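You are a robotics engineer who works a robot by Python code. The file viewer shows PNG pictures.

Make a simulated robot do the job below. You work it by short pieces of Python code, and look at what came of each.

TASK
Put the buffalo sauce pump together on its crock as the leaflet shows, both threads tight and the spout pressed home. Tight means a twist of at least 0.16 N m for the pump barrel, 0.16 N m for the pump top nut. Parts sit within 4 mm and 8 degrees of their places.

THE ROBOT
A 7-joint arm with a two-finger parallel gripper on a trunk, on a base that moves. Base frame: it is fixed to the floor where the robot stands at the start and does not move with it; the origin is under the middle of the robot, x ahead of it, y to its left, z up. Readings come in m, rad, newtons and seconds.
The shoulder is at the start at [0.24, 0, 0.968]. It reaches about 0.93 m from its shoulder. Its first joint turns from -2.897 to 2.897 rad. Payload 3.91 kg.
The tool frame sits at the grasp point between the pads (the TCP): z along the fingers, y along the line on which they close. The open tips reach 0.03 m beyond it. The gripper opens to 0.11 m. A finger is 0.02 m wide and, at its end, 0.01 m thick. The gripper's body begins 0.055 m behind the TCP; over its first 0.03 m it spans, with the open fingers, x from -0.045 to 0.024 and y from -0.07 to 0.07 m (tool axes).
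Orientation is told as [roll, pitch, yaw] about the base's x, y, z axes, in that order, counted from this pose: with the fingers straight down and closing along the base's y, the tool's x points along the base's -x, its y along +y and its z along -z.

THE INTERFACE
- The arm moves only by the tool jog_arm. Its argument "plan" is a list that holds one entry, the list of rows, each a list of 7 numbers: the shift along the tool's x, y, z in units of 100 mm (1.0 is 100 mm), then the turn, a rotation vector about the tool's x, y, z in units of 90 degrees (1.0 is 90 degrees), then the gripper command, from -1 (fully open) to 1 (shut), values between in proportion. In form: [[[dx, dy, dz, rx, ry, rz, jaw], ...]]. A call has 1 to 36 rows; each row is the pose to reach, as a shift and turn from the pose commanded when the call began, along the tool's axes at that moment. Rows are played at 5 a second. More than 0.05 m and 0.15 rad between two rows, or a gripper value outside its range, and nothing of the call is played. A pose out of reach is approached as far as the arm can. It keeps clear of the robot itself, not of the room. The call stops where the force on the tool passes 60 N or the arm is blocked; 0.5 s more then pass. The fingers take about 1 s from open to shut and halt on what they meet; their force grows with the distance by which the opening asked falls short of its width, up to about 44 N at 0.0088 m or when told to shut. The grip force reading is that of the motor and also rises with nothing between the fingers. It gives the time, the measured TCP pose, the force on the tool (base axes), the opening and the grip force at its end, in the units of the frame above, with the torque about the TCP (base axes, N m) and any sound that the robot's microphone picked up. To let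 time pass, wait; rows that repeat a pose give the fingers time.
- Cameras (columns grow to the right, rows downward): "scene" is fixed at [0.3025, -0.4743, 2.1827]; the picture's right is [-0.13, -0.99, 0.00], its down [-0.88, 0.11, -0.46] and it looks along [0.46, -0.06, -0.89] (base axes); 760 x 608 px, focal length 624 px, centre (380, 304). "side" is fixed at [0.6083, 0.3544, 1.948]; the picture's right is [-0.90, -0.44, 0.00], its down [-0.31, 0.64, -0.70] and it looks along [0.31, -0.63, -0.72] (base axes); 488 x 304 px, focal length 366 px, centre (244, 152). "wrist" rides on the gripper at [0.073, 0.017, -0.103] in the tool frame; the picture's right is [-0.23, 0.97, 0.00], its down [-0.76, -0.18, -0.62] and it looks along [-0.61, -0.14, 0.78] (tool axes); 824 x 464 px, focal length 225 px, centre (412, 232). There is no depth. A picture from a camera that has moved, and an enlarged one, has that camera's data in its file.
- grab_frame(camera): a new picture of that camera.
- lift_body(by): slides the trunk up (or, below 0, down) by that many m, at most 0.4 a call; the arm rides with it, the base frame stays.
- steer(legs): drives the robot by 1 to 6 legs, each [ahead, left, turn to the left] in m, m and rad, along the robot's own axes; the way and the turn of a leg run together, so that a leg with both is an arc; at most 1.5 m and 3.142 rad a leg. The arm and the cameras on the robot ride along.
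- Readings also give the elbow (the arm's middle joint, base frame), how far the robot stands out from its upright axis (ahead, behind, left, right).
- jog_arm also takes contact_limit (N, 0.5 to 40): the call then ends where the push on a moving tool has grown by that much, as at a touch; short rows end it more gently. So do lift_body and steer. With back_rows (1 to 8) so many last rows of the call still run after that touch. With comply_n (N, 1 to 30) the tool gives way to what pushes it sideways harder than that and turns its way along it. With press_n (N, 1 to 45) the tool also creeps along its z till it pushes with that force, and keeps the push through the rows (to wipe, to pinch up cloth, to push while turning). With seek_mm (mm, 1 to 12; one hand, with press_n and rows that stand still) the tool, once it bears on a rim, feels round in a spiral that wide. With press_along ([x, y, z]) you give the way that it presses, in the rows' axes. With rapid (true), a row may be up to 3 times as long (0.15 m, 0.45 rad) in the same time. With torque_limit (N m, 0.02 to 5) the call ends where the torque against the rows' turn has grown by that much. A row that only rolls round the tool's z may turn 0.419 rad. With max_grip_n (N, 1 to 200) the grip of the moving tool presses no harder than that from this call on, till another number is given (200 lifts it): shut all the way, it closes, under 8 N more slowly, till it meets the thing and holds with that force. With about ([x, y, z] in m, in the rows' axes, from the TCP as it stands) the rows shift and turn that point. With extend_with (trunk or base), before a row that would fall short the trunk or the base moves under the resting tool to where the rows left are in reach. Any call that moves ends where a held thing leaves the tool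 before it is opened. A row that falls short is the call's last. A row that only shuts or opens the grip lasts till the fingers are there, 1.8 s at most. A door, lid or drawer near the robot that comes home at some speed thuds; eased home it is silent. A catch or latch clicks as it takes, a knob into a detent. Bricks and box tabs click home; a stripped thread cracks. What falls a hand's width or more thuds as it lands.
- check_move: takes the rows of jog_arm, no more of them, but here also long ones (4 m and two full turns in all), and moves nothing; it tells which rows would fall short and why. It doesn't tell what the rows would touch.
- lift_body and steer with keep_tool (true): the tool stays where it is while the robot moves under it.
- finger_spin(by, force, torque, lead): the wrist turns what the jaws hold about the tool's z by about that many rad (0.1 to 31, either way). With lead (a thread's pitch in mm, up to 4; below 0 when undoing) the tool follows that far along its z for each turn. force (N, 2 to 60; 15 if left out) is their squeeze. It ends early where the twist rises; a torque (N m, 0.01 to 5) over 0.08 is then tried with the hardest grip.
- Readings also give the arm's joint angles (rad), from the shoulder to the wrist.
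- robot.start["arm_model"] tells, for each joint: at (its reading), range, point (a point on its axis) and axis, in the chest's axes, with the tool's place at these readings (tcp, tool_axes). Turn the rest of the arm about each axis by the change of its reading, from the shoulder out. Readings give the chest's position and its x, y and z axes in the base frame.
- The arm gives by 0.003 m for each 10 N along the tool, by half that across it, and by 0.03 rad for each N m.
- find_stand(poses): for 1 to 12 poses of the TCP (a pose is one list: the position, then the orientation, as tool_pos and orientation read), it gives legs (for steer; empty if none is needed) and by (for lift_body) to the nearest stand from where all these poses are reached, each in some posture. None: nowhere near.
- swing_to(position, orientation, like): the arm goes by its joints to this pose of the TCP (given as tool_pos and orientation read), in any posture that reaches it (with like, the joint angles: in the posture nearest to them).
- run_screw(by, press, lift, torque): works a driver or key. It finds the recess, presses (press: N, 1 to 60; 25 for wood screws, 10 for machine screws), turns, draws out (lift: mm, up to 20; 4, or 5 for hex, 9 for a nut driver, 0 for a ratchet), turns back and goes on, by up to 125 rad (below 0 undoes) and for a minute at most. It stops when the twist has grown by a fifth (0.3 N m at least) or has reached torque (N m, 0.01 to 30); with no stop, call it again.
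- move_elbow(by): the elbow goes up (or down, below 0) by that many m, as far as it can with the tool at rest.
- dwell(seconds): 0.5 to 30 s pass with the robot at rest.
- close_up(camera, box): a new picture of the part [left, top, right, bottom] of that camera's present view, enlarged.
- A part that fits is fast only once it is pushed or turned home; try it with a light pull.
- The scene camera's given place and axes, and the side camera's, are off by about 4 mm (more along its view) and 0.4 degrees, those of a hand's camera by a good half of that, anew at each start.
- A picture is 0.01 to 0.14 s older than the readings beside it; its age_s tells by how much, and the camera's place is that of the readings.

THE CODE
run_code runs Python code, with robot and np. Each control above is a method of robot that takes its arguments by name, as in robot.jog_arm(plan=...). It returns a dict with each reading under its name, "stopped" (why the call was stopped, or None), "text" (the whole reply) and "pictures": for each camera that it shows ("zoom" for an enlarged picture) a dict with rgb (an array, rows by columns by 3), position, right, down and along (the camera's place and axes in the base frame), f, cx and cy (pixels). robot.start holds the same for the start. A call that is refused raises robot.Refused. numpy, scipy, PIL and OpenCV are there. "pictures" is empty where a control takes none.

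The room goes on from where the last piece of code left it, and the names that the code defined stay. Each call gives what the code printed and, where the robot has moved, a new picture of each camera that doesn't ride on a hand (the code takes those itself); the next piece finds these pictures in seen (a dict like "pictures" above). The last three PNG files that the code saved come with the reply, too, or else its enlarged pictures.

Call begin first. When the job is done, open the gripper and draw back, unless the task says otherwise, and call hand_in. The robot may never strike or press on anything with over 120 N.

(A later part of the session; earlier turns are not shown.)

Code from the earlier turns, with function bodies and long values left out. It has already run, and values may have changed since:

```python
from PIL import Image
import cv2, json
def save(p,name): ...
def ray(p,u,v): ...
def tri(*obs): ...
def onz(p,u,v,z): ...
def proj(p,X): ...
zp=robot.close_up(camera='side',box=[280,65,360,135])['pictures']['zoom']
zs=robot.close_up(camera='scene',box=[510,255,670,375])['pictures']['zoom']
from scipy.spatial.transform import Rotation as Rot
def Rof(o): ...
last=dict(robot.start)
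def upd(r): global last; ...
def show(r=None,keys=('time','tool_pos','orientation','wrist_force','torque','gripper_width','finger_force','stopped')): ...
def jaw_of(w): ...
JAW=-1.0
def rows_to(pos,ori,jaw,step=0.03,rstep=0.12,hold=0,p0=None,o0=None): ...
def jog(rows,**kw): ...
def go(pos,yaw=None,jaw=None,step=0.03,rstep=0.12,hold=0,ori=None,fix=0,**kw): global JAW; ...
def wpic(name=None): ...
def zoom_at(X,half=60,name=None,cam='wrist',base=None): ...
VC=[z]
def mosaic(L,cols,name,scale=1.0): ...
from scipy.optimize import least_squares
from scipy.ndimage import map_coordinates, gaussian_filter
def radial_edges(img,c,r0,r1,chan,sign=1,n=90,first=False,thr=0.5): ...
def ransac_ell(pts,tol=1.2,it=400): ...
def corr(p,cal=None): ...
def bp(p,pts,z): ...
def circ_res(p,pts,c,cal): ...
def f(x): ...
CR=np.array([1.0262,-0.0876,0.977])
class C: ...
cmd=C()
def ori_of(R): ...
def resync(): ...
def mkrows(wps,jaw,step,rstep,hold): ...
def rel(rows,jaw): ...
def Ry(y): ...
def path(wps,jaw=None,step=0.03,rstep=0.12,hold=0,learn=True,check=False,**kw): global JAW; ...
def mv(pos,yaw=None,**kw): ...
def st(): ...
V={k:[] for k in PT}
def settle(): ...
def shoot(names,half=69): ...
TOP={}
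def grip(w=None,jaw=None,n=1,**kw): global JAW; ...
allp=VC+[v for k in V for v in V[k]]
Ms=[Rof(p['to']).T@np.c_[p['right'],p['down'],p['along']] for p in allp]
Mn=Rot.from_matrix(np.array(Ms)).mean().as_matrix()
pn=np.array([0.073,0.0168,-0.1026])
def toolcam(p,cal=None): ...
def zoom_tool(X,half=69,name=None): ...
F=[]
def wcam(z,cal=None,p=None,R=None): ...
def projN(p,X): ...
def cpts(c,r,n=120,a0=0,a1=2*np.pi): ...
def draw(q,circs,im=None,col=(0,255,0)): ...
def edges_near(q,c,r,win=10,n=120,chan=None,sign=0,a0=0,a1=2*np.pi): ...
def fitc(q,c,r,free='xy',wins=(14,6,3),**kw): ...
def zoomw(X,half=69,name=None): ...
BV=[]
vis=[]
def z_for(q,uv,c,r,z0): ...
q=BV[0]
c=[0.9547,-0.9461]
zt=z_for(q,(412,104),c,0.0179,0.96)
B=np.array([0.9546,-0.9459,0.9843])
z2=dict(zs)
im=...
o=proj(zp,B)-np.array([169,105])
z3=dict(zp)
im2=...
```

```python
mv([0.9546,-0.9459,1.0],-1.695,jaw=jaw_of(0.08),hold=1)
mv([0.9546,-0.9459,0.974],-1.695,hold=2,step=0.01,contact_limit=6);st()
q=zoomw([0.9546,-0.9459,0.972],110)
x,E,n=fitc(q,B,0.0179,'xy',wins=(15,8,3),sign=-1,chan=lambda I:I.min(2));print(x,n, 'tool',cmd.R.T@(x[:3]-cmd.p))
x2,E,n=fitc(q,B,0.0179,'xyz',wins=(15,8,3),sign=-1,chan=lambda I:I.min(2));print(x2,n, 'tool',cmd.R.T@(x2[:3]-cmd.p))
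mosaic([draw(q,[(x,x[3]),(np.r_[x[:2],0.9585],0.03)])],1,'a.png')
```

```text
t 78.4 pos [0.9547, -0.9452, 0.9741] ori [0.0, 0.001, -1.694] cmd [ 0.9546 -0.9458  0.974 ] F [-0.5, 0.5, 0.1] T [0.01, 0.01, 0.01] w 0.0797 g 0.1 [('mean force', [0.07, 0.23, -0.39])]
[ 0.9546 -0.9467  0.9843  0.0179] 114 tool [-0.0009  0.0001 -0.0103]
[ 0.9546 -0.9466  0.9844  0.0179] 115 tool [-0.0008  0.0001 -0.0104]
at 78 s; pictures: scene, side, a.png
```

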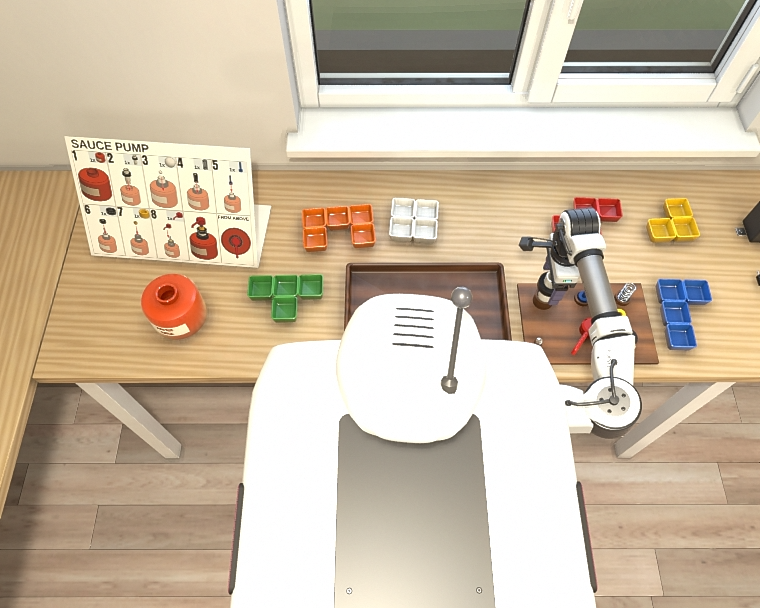

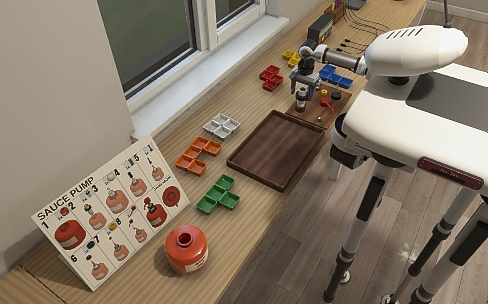

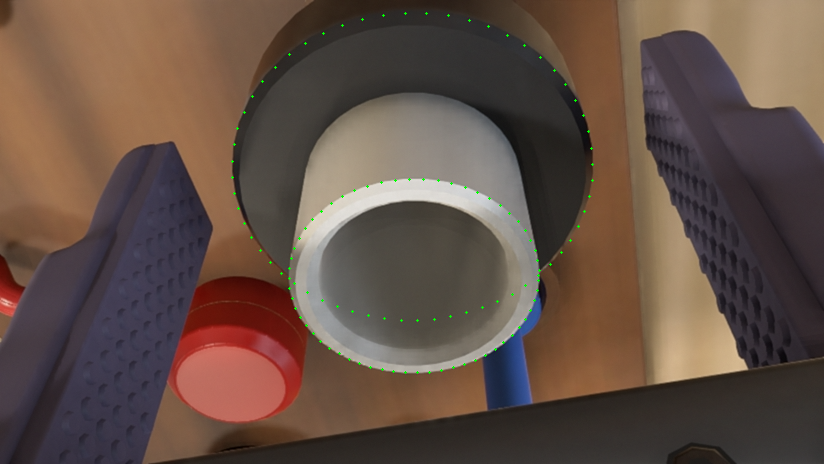

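```python
mv([0.9546,-0.9465,0.974],-1.695,hold=1,learn=False)
grip(0.066,n=2)
r=grip(jaw=1,n=3,max_grip_n=30);st()
r=mv([0.9546,-0.9465,1.02],-1.695,step=0.005,contact_limit=8,hold=2);st()
r=mv([0.9546,-0.9465,1.13],-1.695,step=0.02,hold=3);st()
q=zoom_tool([0,0,0.005],110);t=toolcam(q)
x,E,n=fitc(t,[0,0,-0.0103],0.0179,'xyz',wins=(15,8,3),sign=-1,chan=lambda I:I.min(2));print(x,n)
mosaic([draw(t,[(x,x[3]),(np.r_[x[:2],x[2]+0.0258],0.03)])],1,'a.png')
zoom_at(cmd.p+[0,0,-0.05],45,'b.png',cam='side')
zoom_at(cmd.p+[0,0,-0.05],60,'c.png',cam='scene');
```

```text
t 81.7 pos [0.9553, -0.9458, 0.9739] ori [0.002, 0.001, -1.694] cmd [ 0.9546 -0.9465  0.974 ] F [0.4, 0.4, -0.9] T [0.0, 0.0, -0.05] w 0.0586 g 25.9 [('mean force', [0.04, 0.0, -0.09])]
t 84.3 pos [0.9537, -0.9465, 1.0211] ori [0.0, 0.001, -1.694] cmd [ 0.9545 -0.9465  1.0202] F [0.6, 0.4, -0.2] T [-0.02, 0.0, -0.04] w 0.0586 g 25.9 [('mean force', [-0.01, -0.05, -0.58])]
t 86.2 pos [0.9543, -0.9478, 1.1293] ori [0.002, 0.001, -1.694] cmd [ 0.9546 -0.9467  1.1299] F [-0.5, -0.8, -0.6] T [0.0, 0.03, 0.0] w 0.0586 g 25.7 [('mean force', [-0.35, 0.31, -0.46])]
[ 0.0002 -0.0001 -0.0104  0.0179] 106
at 86 s; pictures: scene, side, a.png, b.png, c.png
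```

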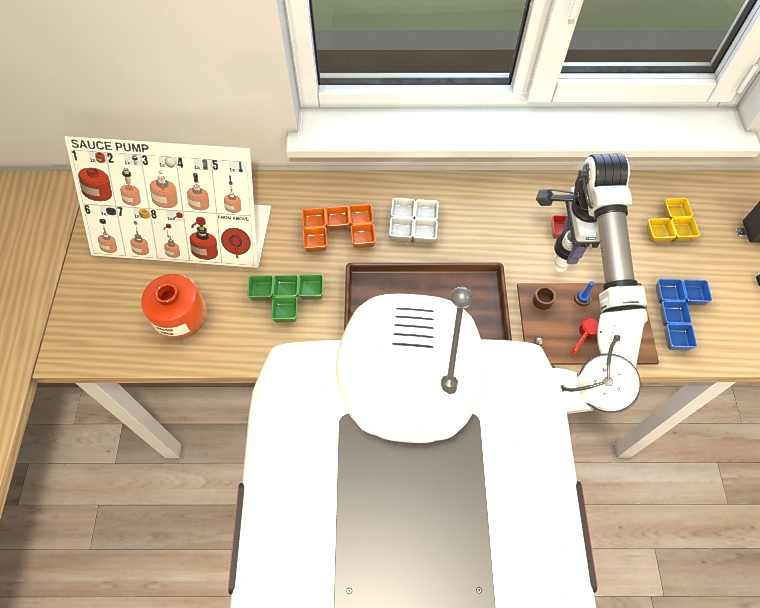

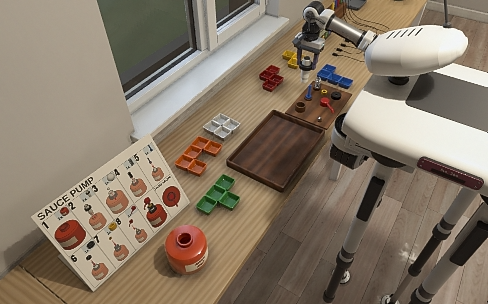

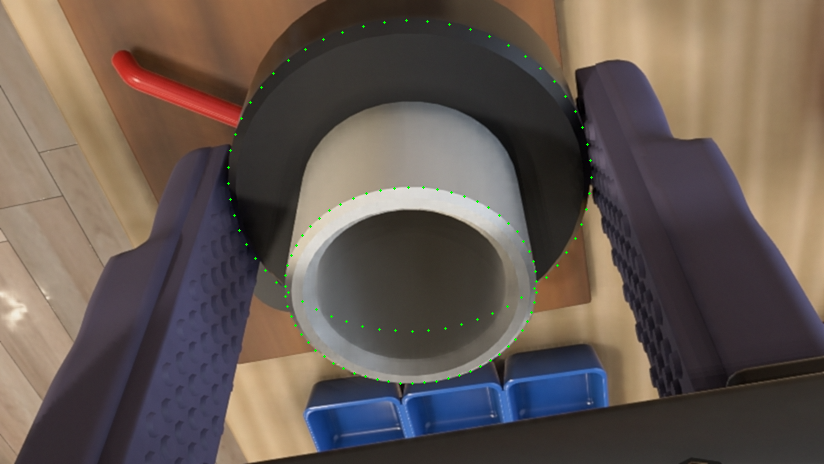

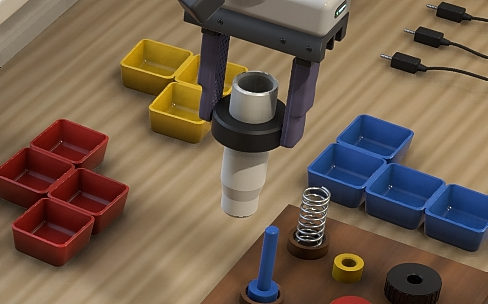

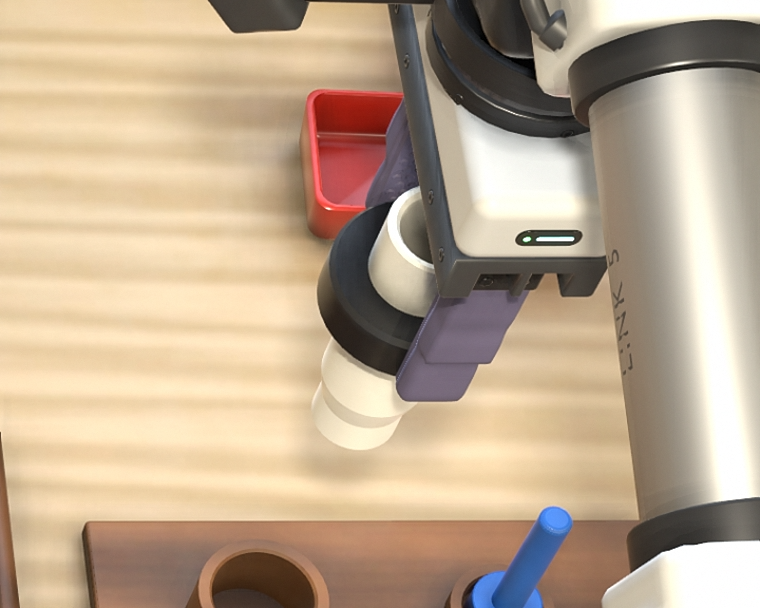

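```python
def to_crock(z,yaw,dx=0,dy=0):
    y0=ori_of(cmd.R)[2]
    if y0>1.5:y0-=2*np.pi
    return path([([1.10,-0.7,z],y0+(yaw-y0)*0.3),([1.10,-0.35,z],y0+(yaw-y0)*0.7),([CR[0]+dx,CR[1]+dy,z],yaw)],step=0.03,check=True,hold=2)
r=to_crock(1.13,-0.125);st();print(r['joint angles'])
r=mv([CR[0]+0.03,CR[1],1.10],-0.125,hold=3);st()
q=zoomw(CR,69)
crk=dict(wins=(25,8,3),sign=1,chan=lambda I:np.log(I[...,1]+10))
x,E,n=fitc(q,[CR[0],CR[1],0.9764],0.0192,'xy',**crk);print(x,n)
mosaic([draw(q,[(x,x[3])])],1,'a.png')
zoom_at(cmd.p+[0,0,-0.08],45,'b.png',cam='side');
```

```text
every row is in reach
t 93.2 pos [1.0273, -0.0858, 1.1291] ori [0.001, 0.002, -0.123] cmd [ 1.0264 -0.0873  1.1298] F [-0.2, -0.8, -1.4] T [-0.02, 0.03, 0.01] w 0.0586 g 26.0 [('mean force', [0.13, 0.39, -0.81])]
[-0.41, 1.998, -1.497, 1.154, -1.197, 1.801, -1.518]
t 94.3 pos [1.0562, -0.0861, 1.099] ori [0.001, 0.002, -0.123] cmd [ 1.0562 -0.0873  1.0998] F [-0.4, 0.0, -0.2] T [-0.01, 0.0, 0.01] w 0.0586 g 25.6 [('mean force', [-0.1, 0.13, -0.6])]
[ 1.0254 -0.0881  0.9764  0.0192] 120
at 94 s; pictures: scene, side, a.png, b.png
```

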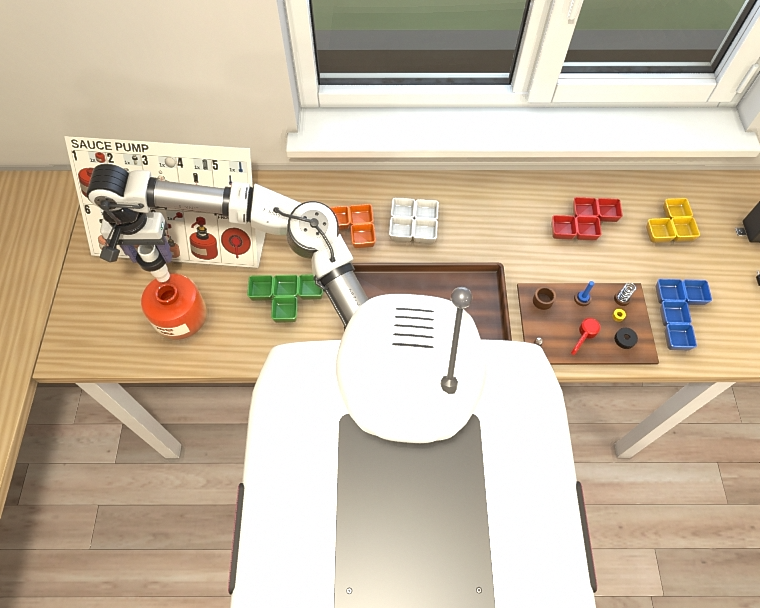

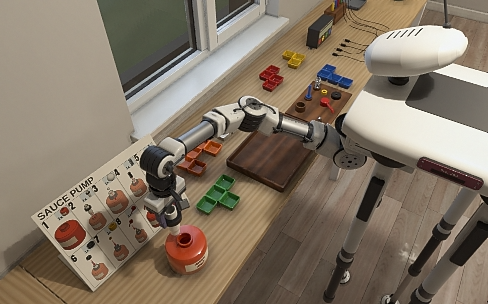

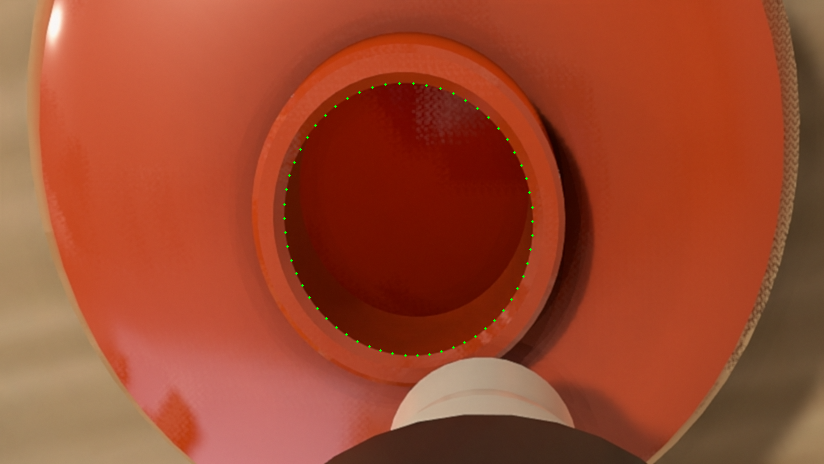

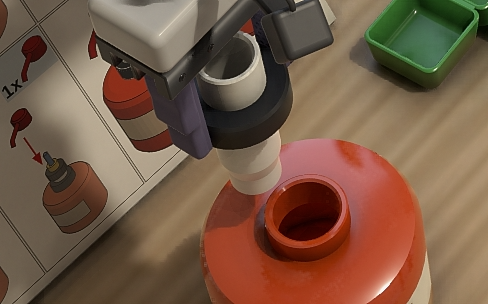

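```python
CX=np.array([1.0257,-0.0879])
r=mv([*CX,1.10],0.9,hold=2);st();print(r['joint angles'])
for z in (1.07,1.045,1.02):
    r=mv([*CX,z],0.9,step=0.004,contact_limit=4,hold=3,learn=False);st()
    if r['stopped']:break
zoom_at(cmd.p+[0,0,-0.04],45,'b.png',cam='side');
zoom_at(cmd.p+[0,0,-0.04],60,'c.png',cam='scene');
```

```text
t 96.6 pos [1.0258, -0.0876, 1.1] ori [-0.001, 0.004, 0.899] cmd [ 1.0257 -0.0879  1.1   ] F [0.2, -0.2, -0.7] T [0.01, 0.01, -0.01] w 0.0586 g 25.3 [('mean force', [-0.13, -0.43, -0.73])]
[-0.387, 1.918, -1.449, 1.223, -1.276, 1.801, -2.496]
t 99.0 pos [1.0282, -0.0885, 1.0695] ori [-0.003, 0.006, 0.894] cmd [ 1.0257 -0.0879  1.07  ] F [1.2, 0.0, -0.6] T [-0.01, 0.05, 0.0] w 0.0586 g 26.1 [('mean force', [-0.04, -0.4, -0.64])]
t 101.2 pos [1.0264, -0.0882, 1.0462] ori [0.003, -0.002, 0.895] cmd [ 1.0257 -0.0879  1.045 ] F [0.6, -0.5, -0.7] T [0.01, -0.03, -0.01] w 0.0586 g 25.7 [('mean force', [-0.1, -0.1, -0.17])]
t 103.4 pos [1.028, -0.0881, 1.0206] ori [0.003, -0.002, 0.895] cmd [ 1.0257 -0.0879  1.02  ] F [0.3, -0.1, 0.0] T [-0.02, -0.02, -0.02] w 0.0586 g 25.7 [('mean force', [-0.08, -0.07, -0.57])]
at 103 s; pictures: scene, side, b.png, c.png
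```

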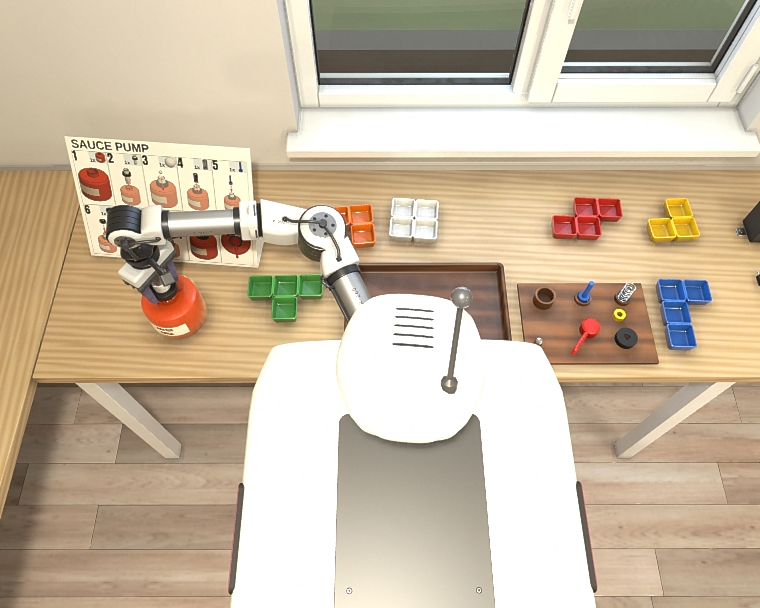

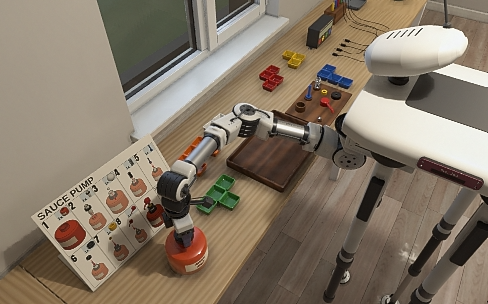

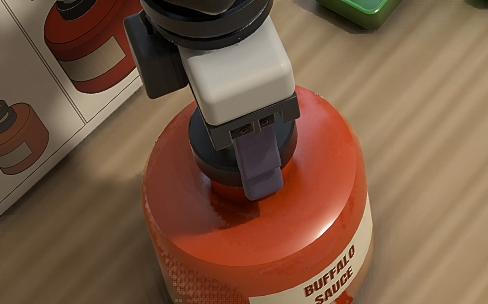

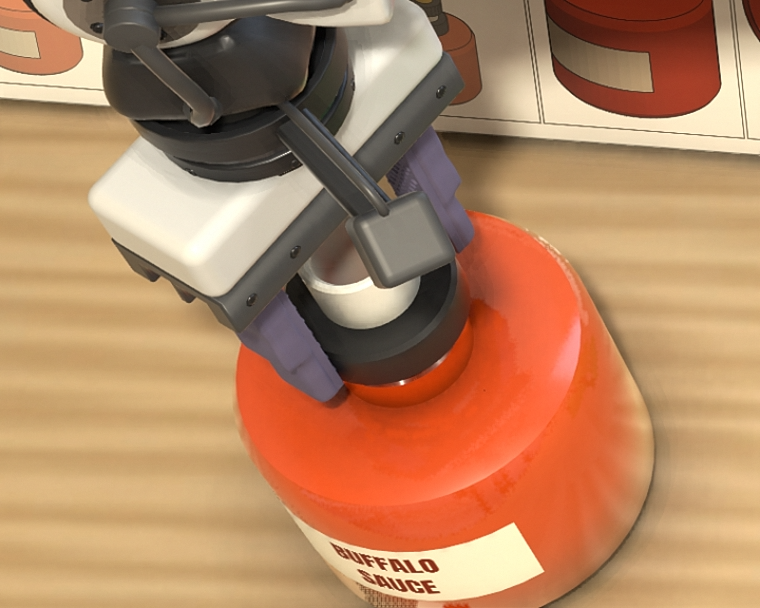

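```python
r=mv([*CX,0.992],0.9,step=0.001,contact_limit=4,hold=0,learn=False);print(r['text'])
r=upd(robot.dwell(seconds=1));st()
zoom_at(cmd.p+[0,0,-0.04],45,'b.png',cam='side');
q=zoom_tool([0,0,0.02],130,'a.png');t=toolcam(q)
x,E,n=fitc(t,[0,0,-0.0103],0.0179,'xyz',wins=(15,8,3),sign=-1,chan=lambda I:I.min(2));print(x,n)
```

```text
STOP: stopped in row 11: the force on the tool changed by as much as was asked; the commanded pose now lies on the row's line, as far along as the tool got
time: 106.2
tool_pos: [1.0258, -0.0889, 1.0122]
orientation: [0.002, -0.004, 0.895]
wrist_force: [2.3, 0.5, -0.9]
torque: [0.0, -0.04, 0.05]
gripper_width: 0.0586
finger_force: 25.5
joint angles: [-0.339, 1.803, -1.515, 1.365, -1.354, 1.667, -2.438]
elbow: [1.0011, -0.4472, 1.1714]
joints allow a turn about the tool's z of: [5.585, -0.524]
trunk travel left (down, up): [-0.603, 0.08]
robot x, y, heading: [0.4279, -0.5287, -0.124]
stands out: [0.627, 0.34, 0.558, 0.34]
chest position: [0.5677, -0.5445, 1.087]
chest axes: [[0.9926, -0.1215, -0.0003], [0.1215, 0.9926, -0.0001], [0.0003, 0.0, 1.0]]
stopped in row 11: the force on the tool changed by as much as was asked; the commanded pose now lies on the row's line, as far along as the tool got
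t 107.2 pos [1.0257, -0.0889, 1.0121] ori [0.002, -0.004, 0.895] cmd [ 1.0258 -0.0889  1.0122] F [2.6, 0.4, 0.5] T [0.0, -0.02, -0.02] w 0.0586 g 25.6 [('mean force', [2.8, 0.25, -0.5])]
[-0.0003  0.0001 -0.0108  0.0179] 94
at 107 s; pictures: scene, side, b.png, a.png
```

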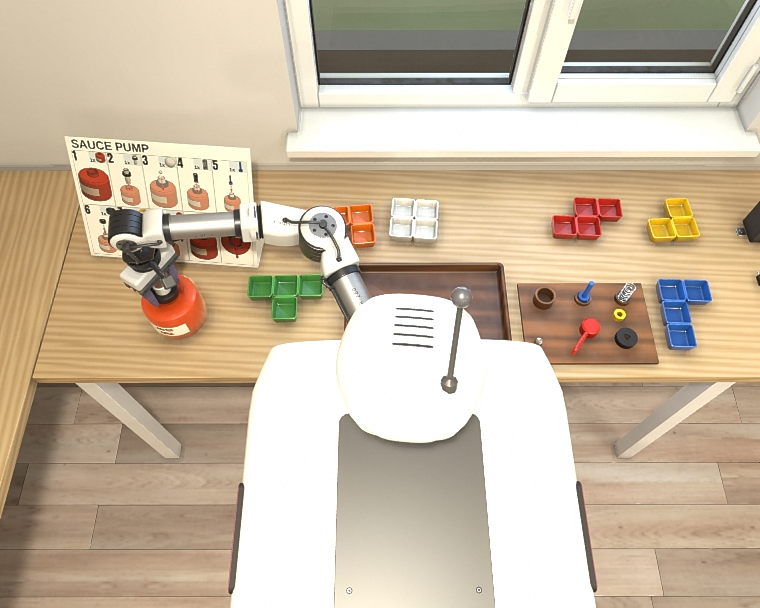

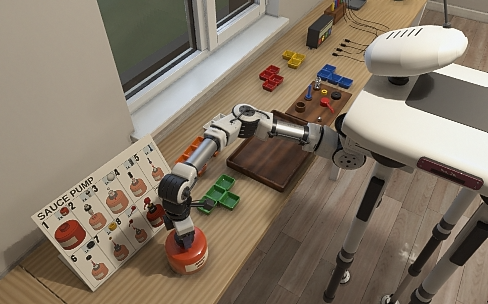

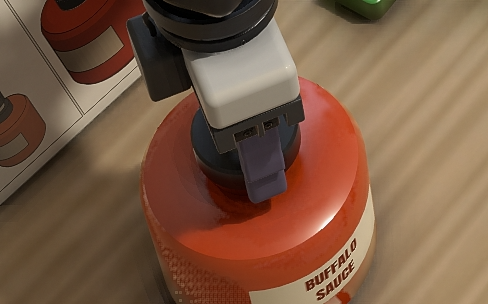

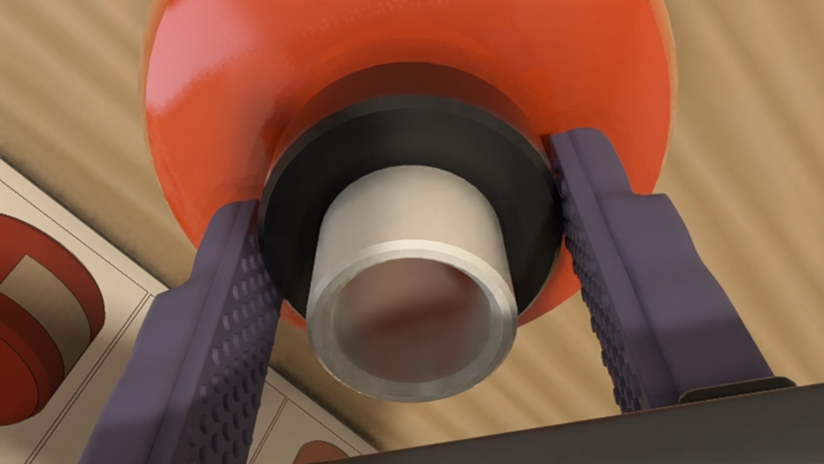

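```python
cmd.p=np.array([*CX,1.0115]);cmd.R=Ry(0.9)
r=mv([CX[0]+0.0005,CX[1],1.0115],0.9,hold=4,learn=False);st()
def turn(a,dz=0,n=None,hold=2,**kw):
    n=n or int(np.ceil(abs(a)/0.12))
    rows=[[0,0,dz*10*i/n,0,0,a/(np.pi/2)*i/n,JAW] for i in range(1,n+1)];rows+= [rows[-1]]*hold
    r=jog(rows,**kw)
    if r['stopped']: print('STOP',r['stopped'])
    cmd.R=Ry(r['orientation'][2]) if r['stopped'] else cmd.R@Rot.from_rotvec([0,0,a]).as_matrix()
    cmd.p[2]-=dz
    return r
r=turn(0,n=5,press_n=5);st()
for i in range(3):
    r=turn(0.8,press_n=5,torque_limit=0.15);st()
    if r['stopped']:break
print(r['text'])
zoom_at(cmd.p+[0,0,-0.06],45,'b.png',cam='side');
```

```text
t 108.2 pos [1.0257, -0.0889, 1.0121] ori [0.002, -0.004, 0.895] cmd [ 1.0262 -0.0879  1.0115] F [2.3, 0.3, -0.9] T [0.02, -0.03, -0.01] w 0.0586 g 25.8 [('mean force', [2.83, 0.01, -1.12])]
t 109.8 pos [1.0273, -0.0886, 1.0095] ori [0.002, -0.004, 0.895] cmd [ 1.0262 -0.0879  1.0115] F [3.6, -0.2, 4.7] T [-0.06, -0.02, -0.01] w 0.0586 g 26.3 [('mean force', [3.3, -0.19, 2.88])]
t 111.8 pos [1.0274, -0.0887, 1.009] ori [0.002, -0.001, 0.101] cmd [ 1.0262 -0.0879  1.0115] F [2.0, -0.4, 4.2] T [-0.08, -0.12, 0.05] w 0.0586 g 25.6 [('mean force', [3.69, -0.24, 4.06])]
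t 113.8 pos [1.0269, -0.0885, 1.0089] ori [0.001, -0.003, -0.697] cmd [ 1.0262 -0.0879  1.0115] F [4.5, 0.2, 6.6] T [-0.13, 0.09, 0.06] w 0.0586 g 26.1 [('mean force', [3.62, 0.49, 4.63])]
t 115.8 pos [1.0267, -0.0886, 1.0084] ori [0.002, -0.001, -1.497] cmd [ 1.0262 -0.0879  1.0115] F [4.0, 1.0, 6.9] T [-0.07, 0.04, 0.07] w 0.0586 g 25.8 [('mean force', [3.95, 0.17, 3.67])]
time: 115.8
tool_pos: [1.0267, -0.0886, 1.0084]
orientation: [0.002, -0.001, -1.497]
wrist_force: [4.0, 1.0, 6.9]
mean force: [3.95, 0.17, 3.67]
torque: [-0.07, 0.04, 0.07]
gripper_width: 0.0586
finger_force: 25.8
joint angles: [-0.344, 1.927, -1.677, 1.363, -1.204, 1.546, -0.082]
elbow: [0.99, -0.4478, 1.2096]
joints allow a turn about the tool's z of: [3.142, -2.967]
trunk travel left (down, up): [-0.603, 0.08]
robot x, y, heading: [0.4279, -0.5287, -0.124]
stands out: [0.623, 0.34, 0.61, 0.34]
chest position: [0.5674, -0.5447, 1.0871]
chest axes: [[0.9926, -0.1214, 0.0], [0.1214, 0.9926, 0.0002], [0.0, -0.0002, 1.0]]
at 116 s; pictures: scene, side, b.png
```

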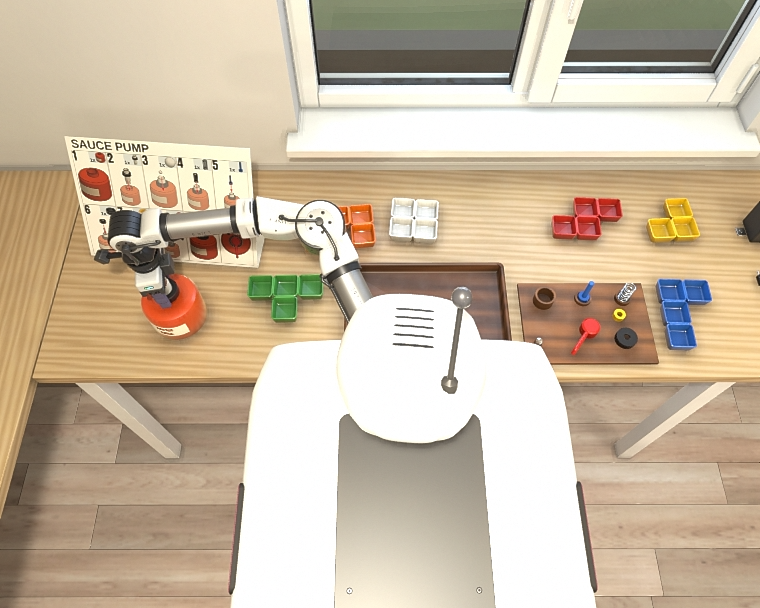

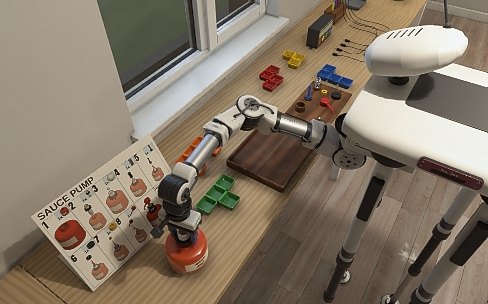

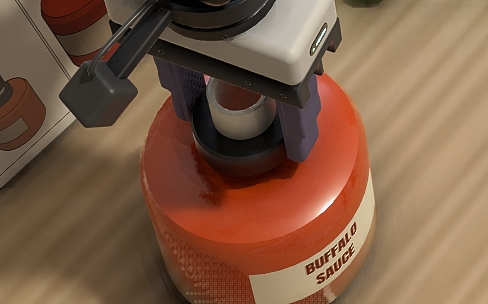

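```python
def nudge(d,hold=4,**kw):
    d=np.array(d,float);rows=[list(map(float,np.r_[cmd.R.T@d*10,0,0,0,JAW]))]*(hold+1)
    r=jog(rows,**kw);cmd.p=cmd.p+d
    if r['stopped']: print('STOP',r['stopped'])
    return r
nudge([0.0007,0,0]);st()
for i in range(3):
    r=turn(0.9,press_n=5,torque_limit=0.12);st()
    if r['stopped']:break
zoom_at(cmd.p+[0,0,-0.06],45,'b.png',cam='side');
```

```text
t 116.9 pos [1.0267, -0.0886, 1.0084] ori [0.002, -0.001, -1.497] cmd [ 1.0269 -0.0879  1.0115] F [4.0, 0.2, 5.9] T [-0.07, 0.03, 0.05] w 0.0586 g 25.7 [('mean force', [3.95, 0.66, 5.92])]
t 119.1 pos [1.0263, -0.0882, 1.0077] ori [0.002, -0.002, -2.397] cmd [ 1.0269 -0.0879  1.0115] F [2.1, 0.3, 3.1] T [-0.05, 0.01, 0.04] w 0.0586 g 25.5 [('mean force', [1.62, -0.14, 5.16])]
t 121.3 pos [1.0277, -0.0878, 1.007] ori [0.002, -0.001, 2.982] cmd [ 1.0269 -0.0879  1.0115] F [1.5, 0.0, 4.2] T [-0.01, -0.02, 0.03] w 0.0586 g 25.7 [('mean force', [1.06, 0.58, 5.22])]
t 123.5 pos [1.0271, -0.0874, 1.0065] ori [0.002, -0.001, 2.082] cmd [ 1.0269 -0.0879  1.0115] F [0.8, -0.3, 3.6] T [-0.03, 0.02, 0.02] w 0.0586 g 25.5 [('mean force', [0.76, -0.27, 3.85])]
at 124 s; pictures: scene, side, b.png
```

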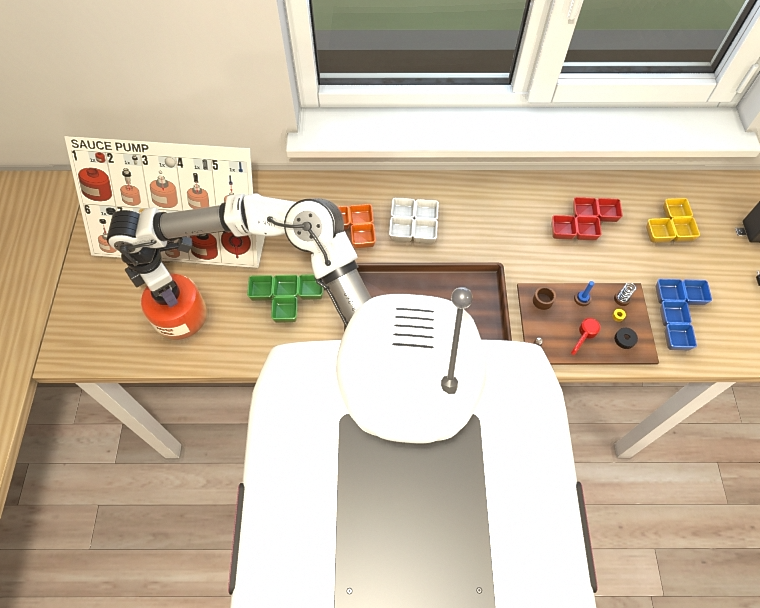

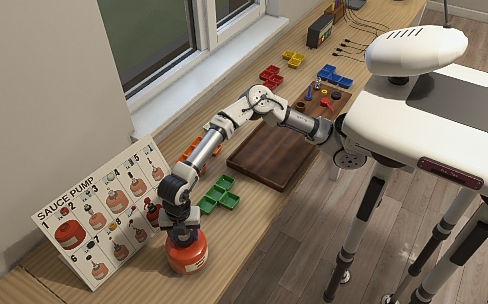

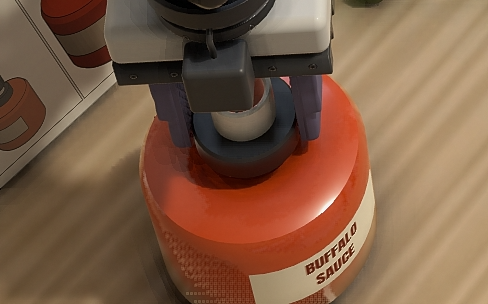

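```python
def zmeas(): return last['tool_pos'][2]
def regrip(back,wopen,force=30,up=0.0013):
    # unload, open, roll back, shut
    global JAW
    jog([[0,0,-up*10,0,0,0,JAW]]*3)
    grip(wopen,n=2)
    turn(-back,n=int(np.ceil(back/0.2)),hold=2)
    grip(jaw=1,n=3,max_grip_n=force)
regrip(5.1,0.074);st();print(last['joint angles'])
for i in range(5):
    r=turn(1.0,n=16,press_n=5,torque_limit=0.09);st()
    if r['stopped']:break
zoom_at(cmd.p+[0,0,-0.07],45,'b.png',cam='side');
```

```text
t 133.7 pos [1.0267, -0.0875, 1.005] ori [0.001, -0.002, 0.898] cmd [ 1.0269 -0.0879  1.0115] F [3.8, -0.2, 0.0] T [0.01, 0.03, -0.01] w 0.0583 g 26.1 [('mean force', [0.66, -0.11, 0.02])]
[-0.346, 1.737, -1.443, 1.365, -1.435, 1.728, -2.431]
t 137.6 pos [1.0269, -0.089, 1.005] ori [0.001, -0.005, -0.098] cmd [ 1.0269 -0.0879  1.0115] F [4.0, 0.4, 6.9] T [-0.14, 0.05, 0.01] w 0.0583 g 25.6 [('mean force', [3.42, 0.08, 4.5])]
t 141.4 pos [1.0262, -0.0885, 1.0039] ori [0.0, 0.0, -1.1] cmd [ 1.0269 -0.0879  1.0115] F [2.4, 0.3, 5.7] T [-0.06, 0.08, 0.03] w 0.0583 g 26.1 [('mean force', [2.93, 0.14, 4.69])]
t 145.3 pos [1.0263, -0.0878, 1.0018] ori [0.001, -0.002, -2.105] cmd [ 1.0269 -0.0879  1.0115] F [3.6, -0.6, 3.9] T [-0.04, 0.05, 0.09] w 0.0583 g 26.0 [('mean force', [3.34, -0.08, 4.49])]
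t 149.1 pos [1.0269, -0.0873, 1.0023] ori [0.0, -0.001, -3.1] cmd [ 1.0269 -0.0879  1.0115] F [4.3, 0.6, 6.1] T [-0.11, 0.01, 0.05] w 0.0583 g 25.5 [('mean force', [2.49, 0.06, 4.87])]
t 153.0 pos [1.0273, -0.0875, 1.0016] ori [0.001, 0.001, 2.182] cmd [ 1.0269 -0.0879  1.0115] F [3.9, 0.0, 6.3] T [-0.11, 0.09, 0.05] w 0.0583 g 25.5 [('mean force', [3.25, -0.61, 4.35])]
at 153 s; pictures: scene, side, b.png
```

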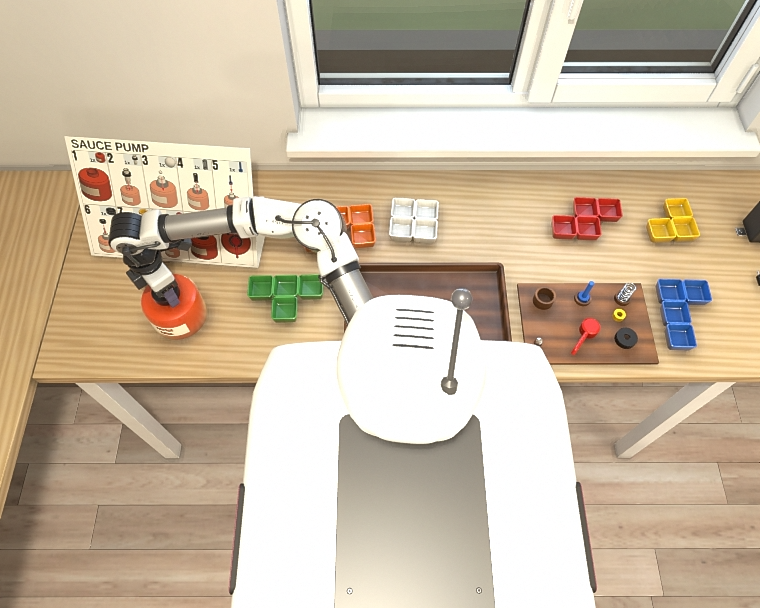

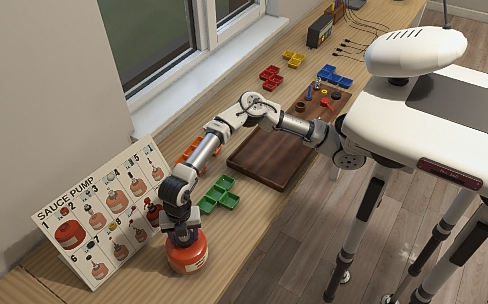

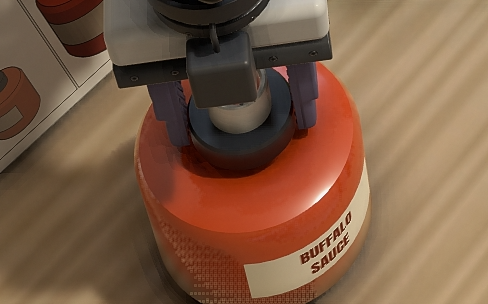

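```python
def barrel_in_tool(z0=-0.0103):
    q=zoom_tool([0,0,0.0],110);t=toolcam(q)
    x,E,n=fitc(t,[0,0,z0],0.0179,'xyz',wins=(18,8,3),sign=-1,chan=lambda I:I.min(2));print('barrel top in tool',x,n);return x,t
barrel_in_tool()
regrip(5.0,0.074,up=0.002);st();barrel_in_tool()
for i in range(5):
    r=turn(1.0,n=20,press_n=5,torque_limit=0.09);st()
    if r['stopped']:break
zoom_at(np.r_[CX,0.94],45,'b.png',cam='side');
```

```text
barrel top in tool [ 0.0006  0.0001 -0.0111  0.0179] 64
t 162.3 pos [1.0262, -0.088, 1.0004] ori [-0.001, -0.001, 0.9] cmd [ 1.0269 -0.0879  1.0115] F [3.1, -0.9, 0.3] T [0.02, -0.02, 0.02] w 0.0579 g 25.9 [('mean force', [0.98, -0.46, 0.03])]
barrel top in tool [-0.0003 -0.0001 -0.013   0.0179] 89
t 166.9 pos [1.0262, -0.088, 0.9998] ori [-0.001, -0.001, -0.103] cmd [ 1.0269 -0.0879  1.0115] F [3.4, 0.4, 5.2] T [-0.08, 0.02, 0.06] w 0.0579 g 25.8 [('mean force', [3.61, 0.59, 5.13])]
t 171.5 pos [1.0268, -0.0885, 0.9999] ori [-0.001, -0.004, -1.103] cmd [ 1.0269 -0.0879  1.0115] F [4.2, 0.9, 6.9] T [-0.06, 0.06, 0.04] w 0.0579 g 25.9 [('mean force', [3.82, 0.66, 4.87])]
t 176.1 pos [1.0266, -0.0884, 0.9992] ori [-0.002, -0.002, -2.099] cmd [ 1.0269 -0.0879  1.0115] F [1.4, -1.2, 6.3] T [-0.08, 0.04, 0.0] w 0.0579 g 25.9 [('mean force', [2.3, -1.73, 4.19])]
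t 180.8 pos [1.0268, -0.0879, 0.999] ori [-0.002, -0.002, -3.102] cmd [ 1.0269 -0.0879  1.0115] F [1.9, 0.5, 6.8] T [-0.05, 0.0, 0.05] w 0.0579 g 25.6 [('mean force', [1.13, -0.1, 4.28])]
t 185.4 pos [1.0264, -0.0883, 0.9975] ori [-0.001, -0.001, 2.181] cmd [ 1.0269 -0.0879  1.0115] F [0.7, -0.2, 6.5] T [-0.03, 0.03, 0.03] w 0.0579 g 25.9 [('mean force', [1.38, -0.68, 5.06])]
at 185 s; pictures: scene, side, b.png
```

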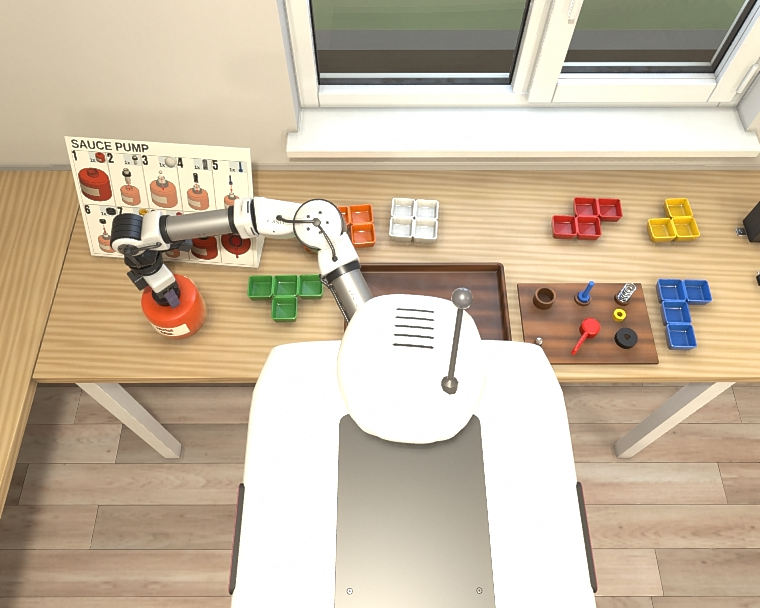

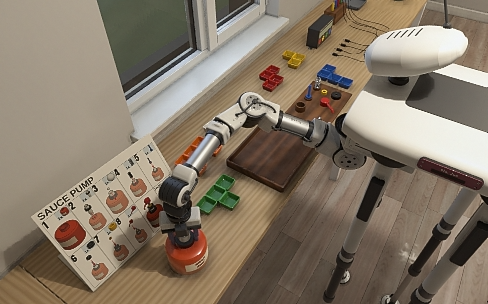

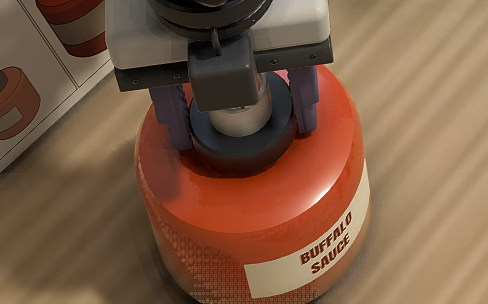

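```python
barrel_in_tool(-0.013)
regrip(5.0,0.074,up=0.005);st();barrel_in_tool(-0.011)
for i in range(5):
    r=turn(1.0,n=24,press_n=5,torque_limit=0.09);st()
    if r['stopped']:break
zoom_at(np.r_[CX,0.94],45,'b.png',cam='side');
```

```text
barrel top in tool [-0.     -0.0001 -0.0136  0.0179] 85
t 195.0 pos [1.0266, -0.0872, 1.0007] ori [0.001, 0.0, 0.898] cmd [ 1.0269 -0.0879  1.0115] F [-0.3, 1.3, 0.0] T [-0.02, -0.02, 0.04] w 0.0578 g 25.8 [('mean force', [0.17, -0.07, 0.02])]
barrel top in tool [ 0.     -0.     -0.0097  0.0179] 96
t 200.4 pos [1.0263, -0.0886, 0.9992] ori [0.005, -0.003, -0.098] cmd [ 1.0269 -0.0879  1.0115] F [3.8, 0.6, 6.7] T [-0.03, -0.04, 0.01] w 0.0578 g 26.0 [('mean force', [2.26, -1.82, 4.51])]
t 205.8 pos [1.0268, -0.0879, 0.9992] ori [0.003, -0.004, -1.104] cmd [ 1.0269 -0.0879  1.0115] F [0.0, -2.5, 6.7] T [-0.05, 0.08, 0.05] w 0.0578 g 26.0 [('mean force', [-0.15, -2.39, 4.76])]
t 211.2 pos [1.0271, -0.0876, 0.9992] ori [0.001, -0.001, -2.101] cmd [ 1.0269 -0.0879  1.0115] F [-0.1, -3.0, 5.5] T [0.02, 0.07, 0.04] w 0.0578 g 25.2 [('mean force', [-0.3, -3.47, 4.87])]
STOP stopped in row 10: the torque grew by the amount asked; the commanded pose is now the measured one
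t 214.0 pos [1.027, -0.0875, 0.999] ori [0.002, -0.002, -2.49] cmd [ 1.0269 -0.0879  1.0115] F [-0.5, -0.5, -0.7] T [0.0, 0.0, -0.11] w 0.0578 g 25.6 []
at 214 s; pictures: scene, side, b.png
```

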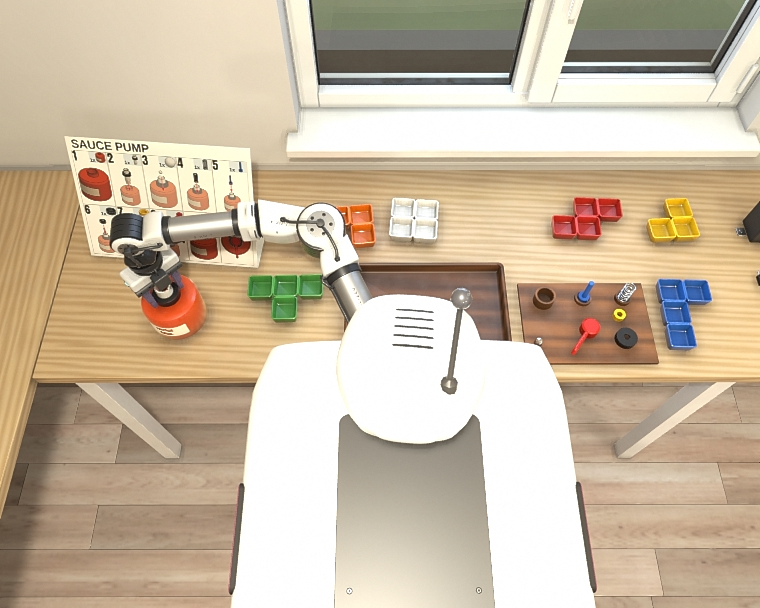

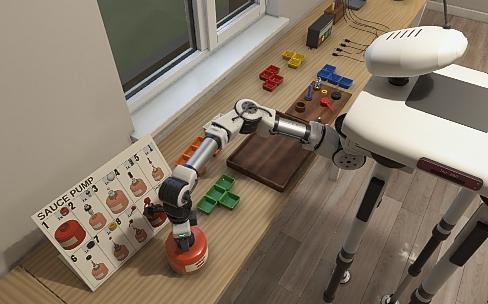

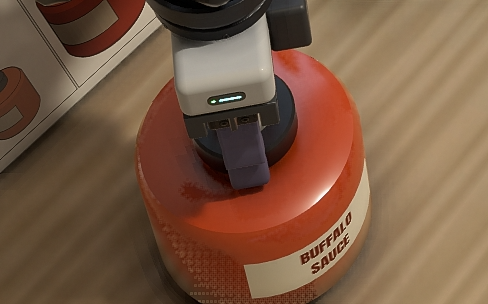

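```python
def tq(n=4):
    T=[];Fz=[]
    for i in range(n):
        r=upd(robot.dwell(seconds=0.5));T.append(r['torque']);Fz.append(r['mean force'])
    return np.mean(T,0),np.mean(Fz,0)
def label():
    return robot.close_up(camera='side',box=[178,250,218,275])['pictures']['zoom']['rgb']
L0=label()
def lshift(L=None):
    L=label() if L is None else L
    a=cv2.cvtColor(L0,cv2.COLOR_RGB2GRAY).astype(np.float32);b=cv2.cvtColor(L,cv2.COLOR_RGB2GRAY).astype(np.float32)
    tpl=a[110:230,200:340];m=cv2.matchTemplate(b,tpl,cv2.TM_CCOEFF_NORMED);_,mx,_,loc=cv2.minMaxLoc(m)
    return loc[0]-200,loc[1]-110,round(mx,2)
Image.fromarray(L0).save('a.png')
print(tq())
nudge([0,0,-0.0015],hold=3);print(tq(2))
for i in range(12):
    r=turn(0.02,n=2,hold=2);T,Fm=tq(3);print(i,r['orientation'][2],r['joint angles'][6],r['torque'][2],T,Fm,lshift())
    if T[2]>0.2 or abs(lshift()[0])>4: break
```

```text
(array([ 0.0175,  0.0125, -0.0925]), array([-0.2075, -0.2825, -0.06  ]))
(array([-0.045,  0.005, -0.05 ]), array([-0.45, -2.96,  4.13]))
0 -2.504 0.942 0.15 [-0.0167 -0.0067  0.1267] [0.6067 0.3633 4.0167] (0, 0, 1.0)
1 -2.523 0.958 0.11 [-0.0167  0.01    0.13  ] [ 0.4233 -0.3367  3.9167] (0, 0, 1.0)
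2 -2.544 0.981 0.15 [-0.0267  0.0067  0.1333] [ 0.5    -0.48    4.0533] (0, 0, 1.0)
3 -2.555 0.993 0.16 [-0.0467  0.      0.15  ] [ 0.56   -0.2833  3.8267] (0, 0, 1.0)
4 -2.58 1.018 0.18 [-0.0133 -0.0233  0.18  ] [ 0.5333 -0.1967  3.9033] (0, 0, 1.0)
5 -2.598 1.035 0.18 [-0.0333  0.0067  0.2   ] [ 0.8567 -0.31    4.0933] (0, 0, 1.0)
at 232 s; pictures: scene, side, a.png
```

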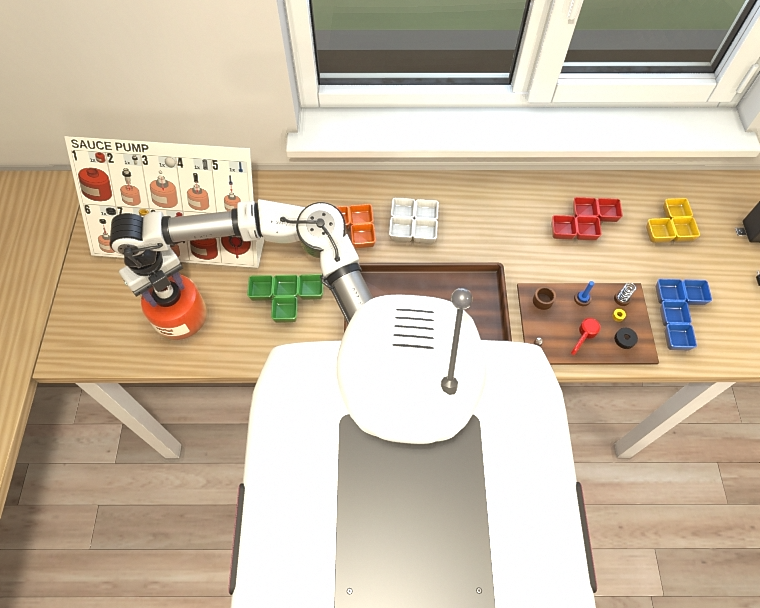

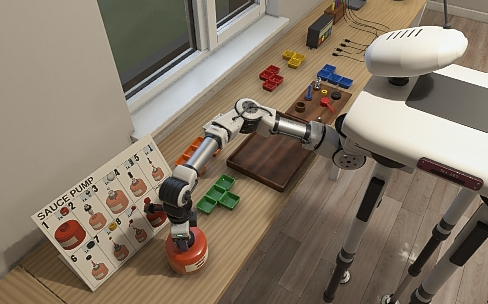

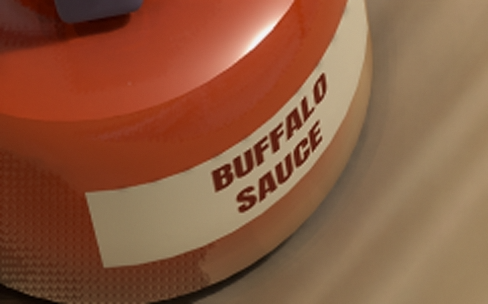

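```python
for i in range(6):
    r=turn(0.02,n=2,hold=2);T,Fm=tq(4);ls=lshift();print(i,r['orientation'][2],r['torque'][2],T,Fm,ls,[l for l in r['text'].split('\n') if 'sound' in l or 'hear' in l])
    if T[2]>0.25 or abs(ls[0])>4: break
print(tq(8))
```

```text
0 -2.616 0.2 [-0.02  -0.005  0.195] [ 1.03   -0.02    4.0825] (0, 0, 0.99) []
1 -2.64 0.24 [-0.0175 -0.005   0.21  ] [ 0.7325 -0.11    4.0675] (0, 0, 0.99) []
2 -2.66 0.24 [ 0.015  -0.0225  0.2175] [ 0.955 -0.265  4.34 ] (0, 0, 0.99) []
3 -2.675 0.23 [ 0.0025 -0.0125  0.2425] [0.7175 0.295  2.6275] (0, 0, 0.98) []
4 -2.695 0.26 [-0.01   -0.0225  0.2475] [0.965 0.47  2.74 ] (0, 0, 0.98) []
5 -2.724 0.24 [-0.005   0.005   0.2675] [1.07   0.61   4.8025] (-1, 1, 0.98) []
(array([-0.0038, -0.035 ,  0.2287]), array([0.9625, 0.4188, 4.7462]))
at 254 s; pictures: scene, side, 306_zoom.png, 312_zoom.png, 318_zoom.png
```

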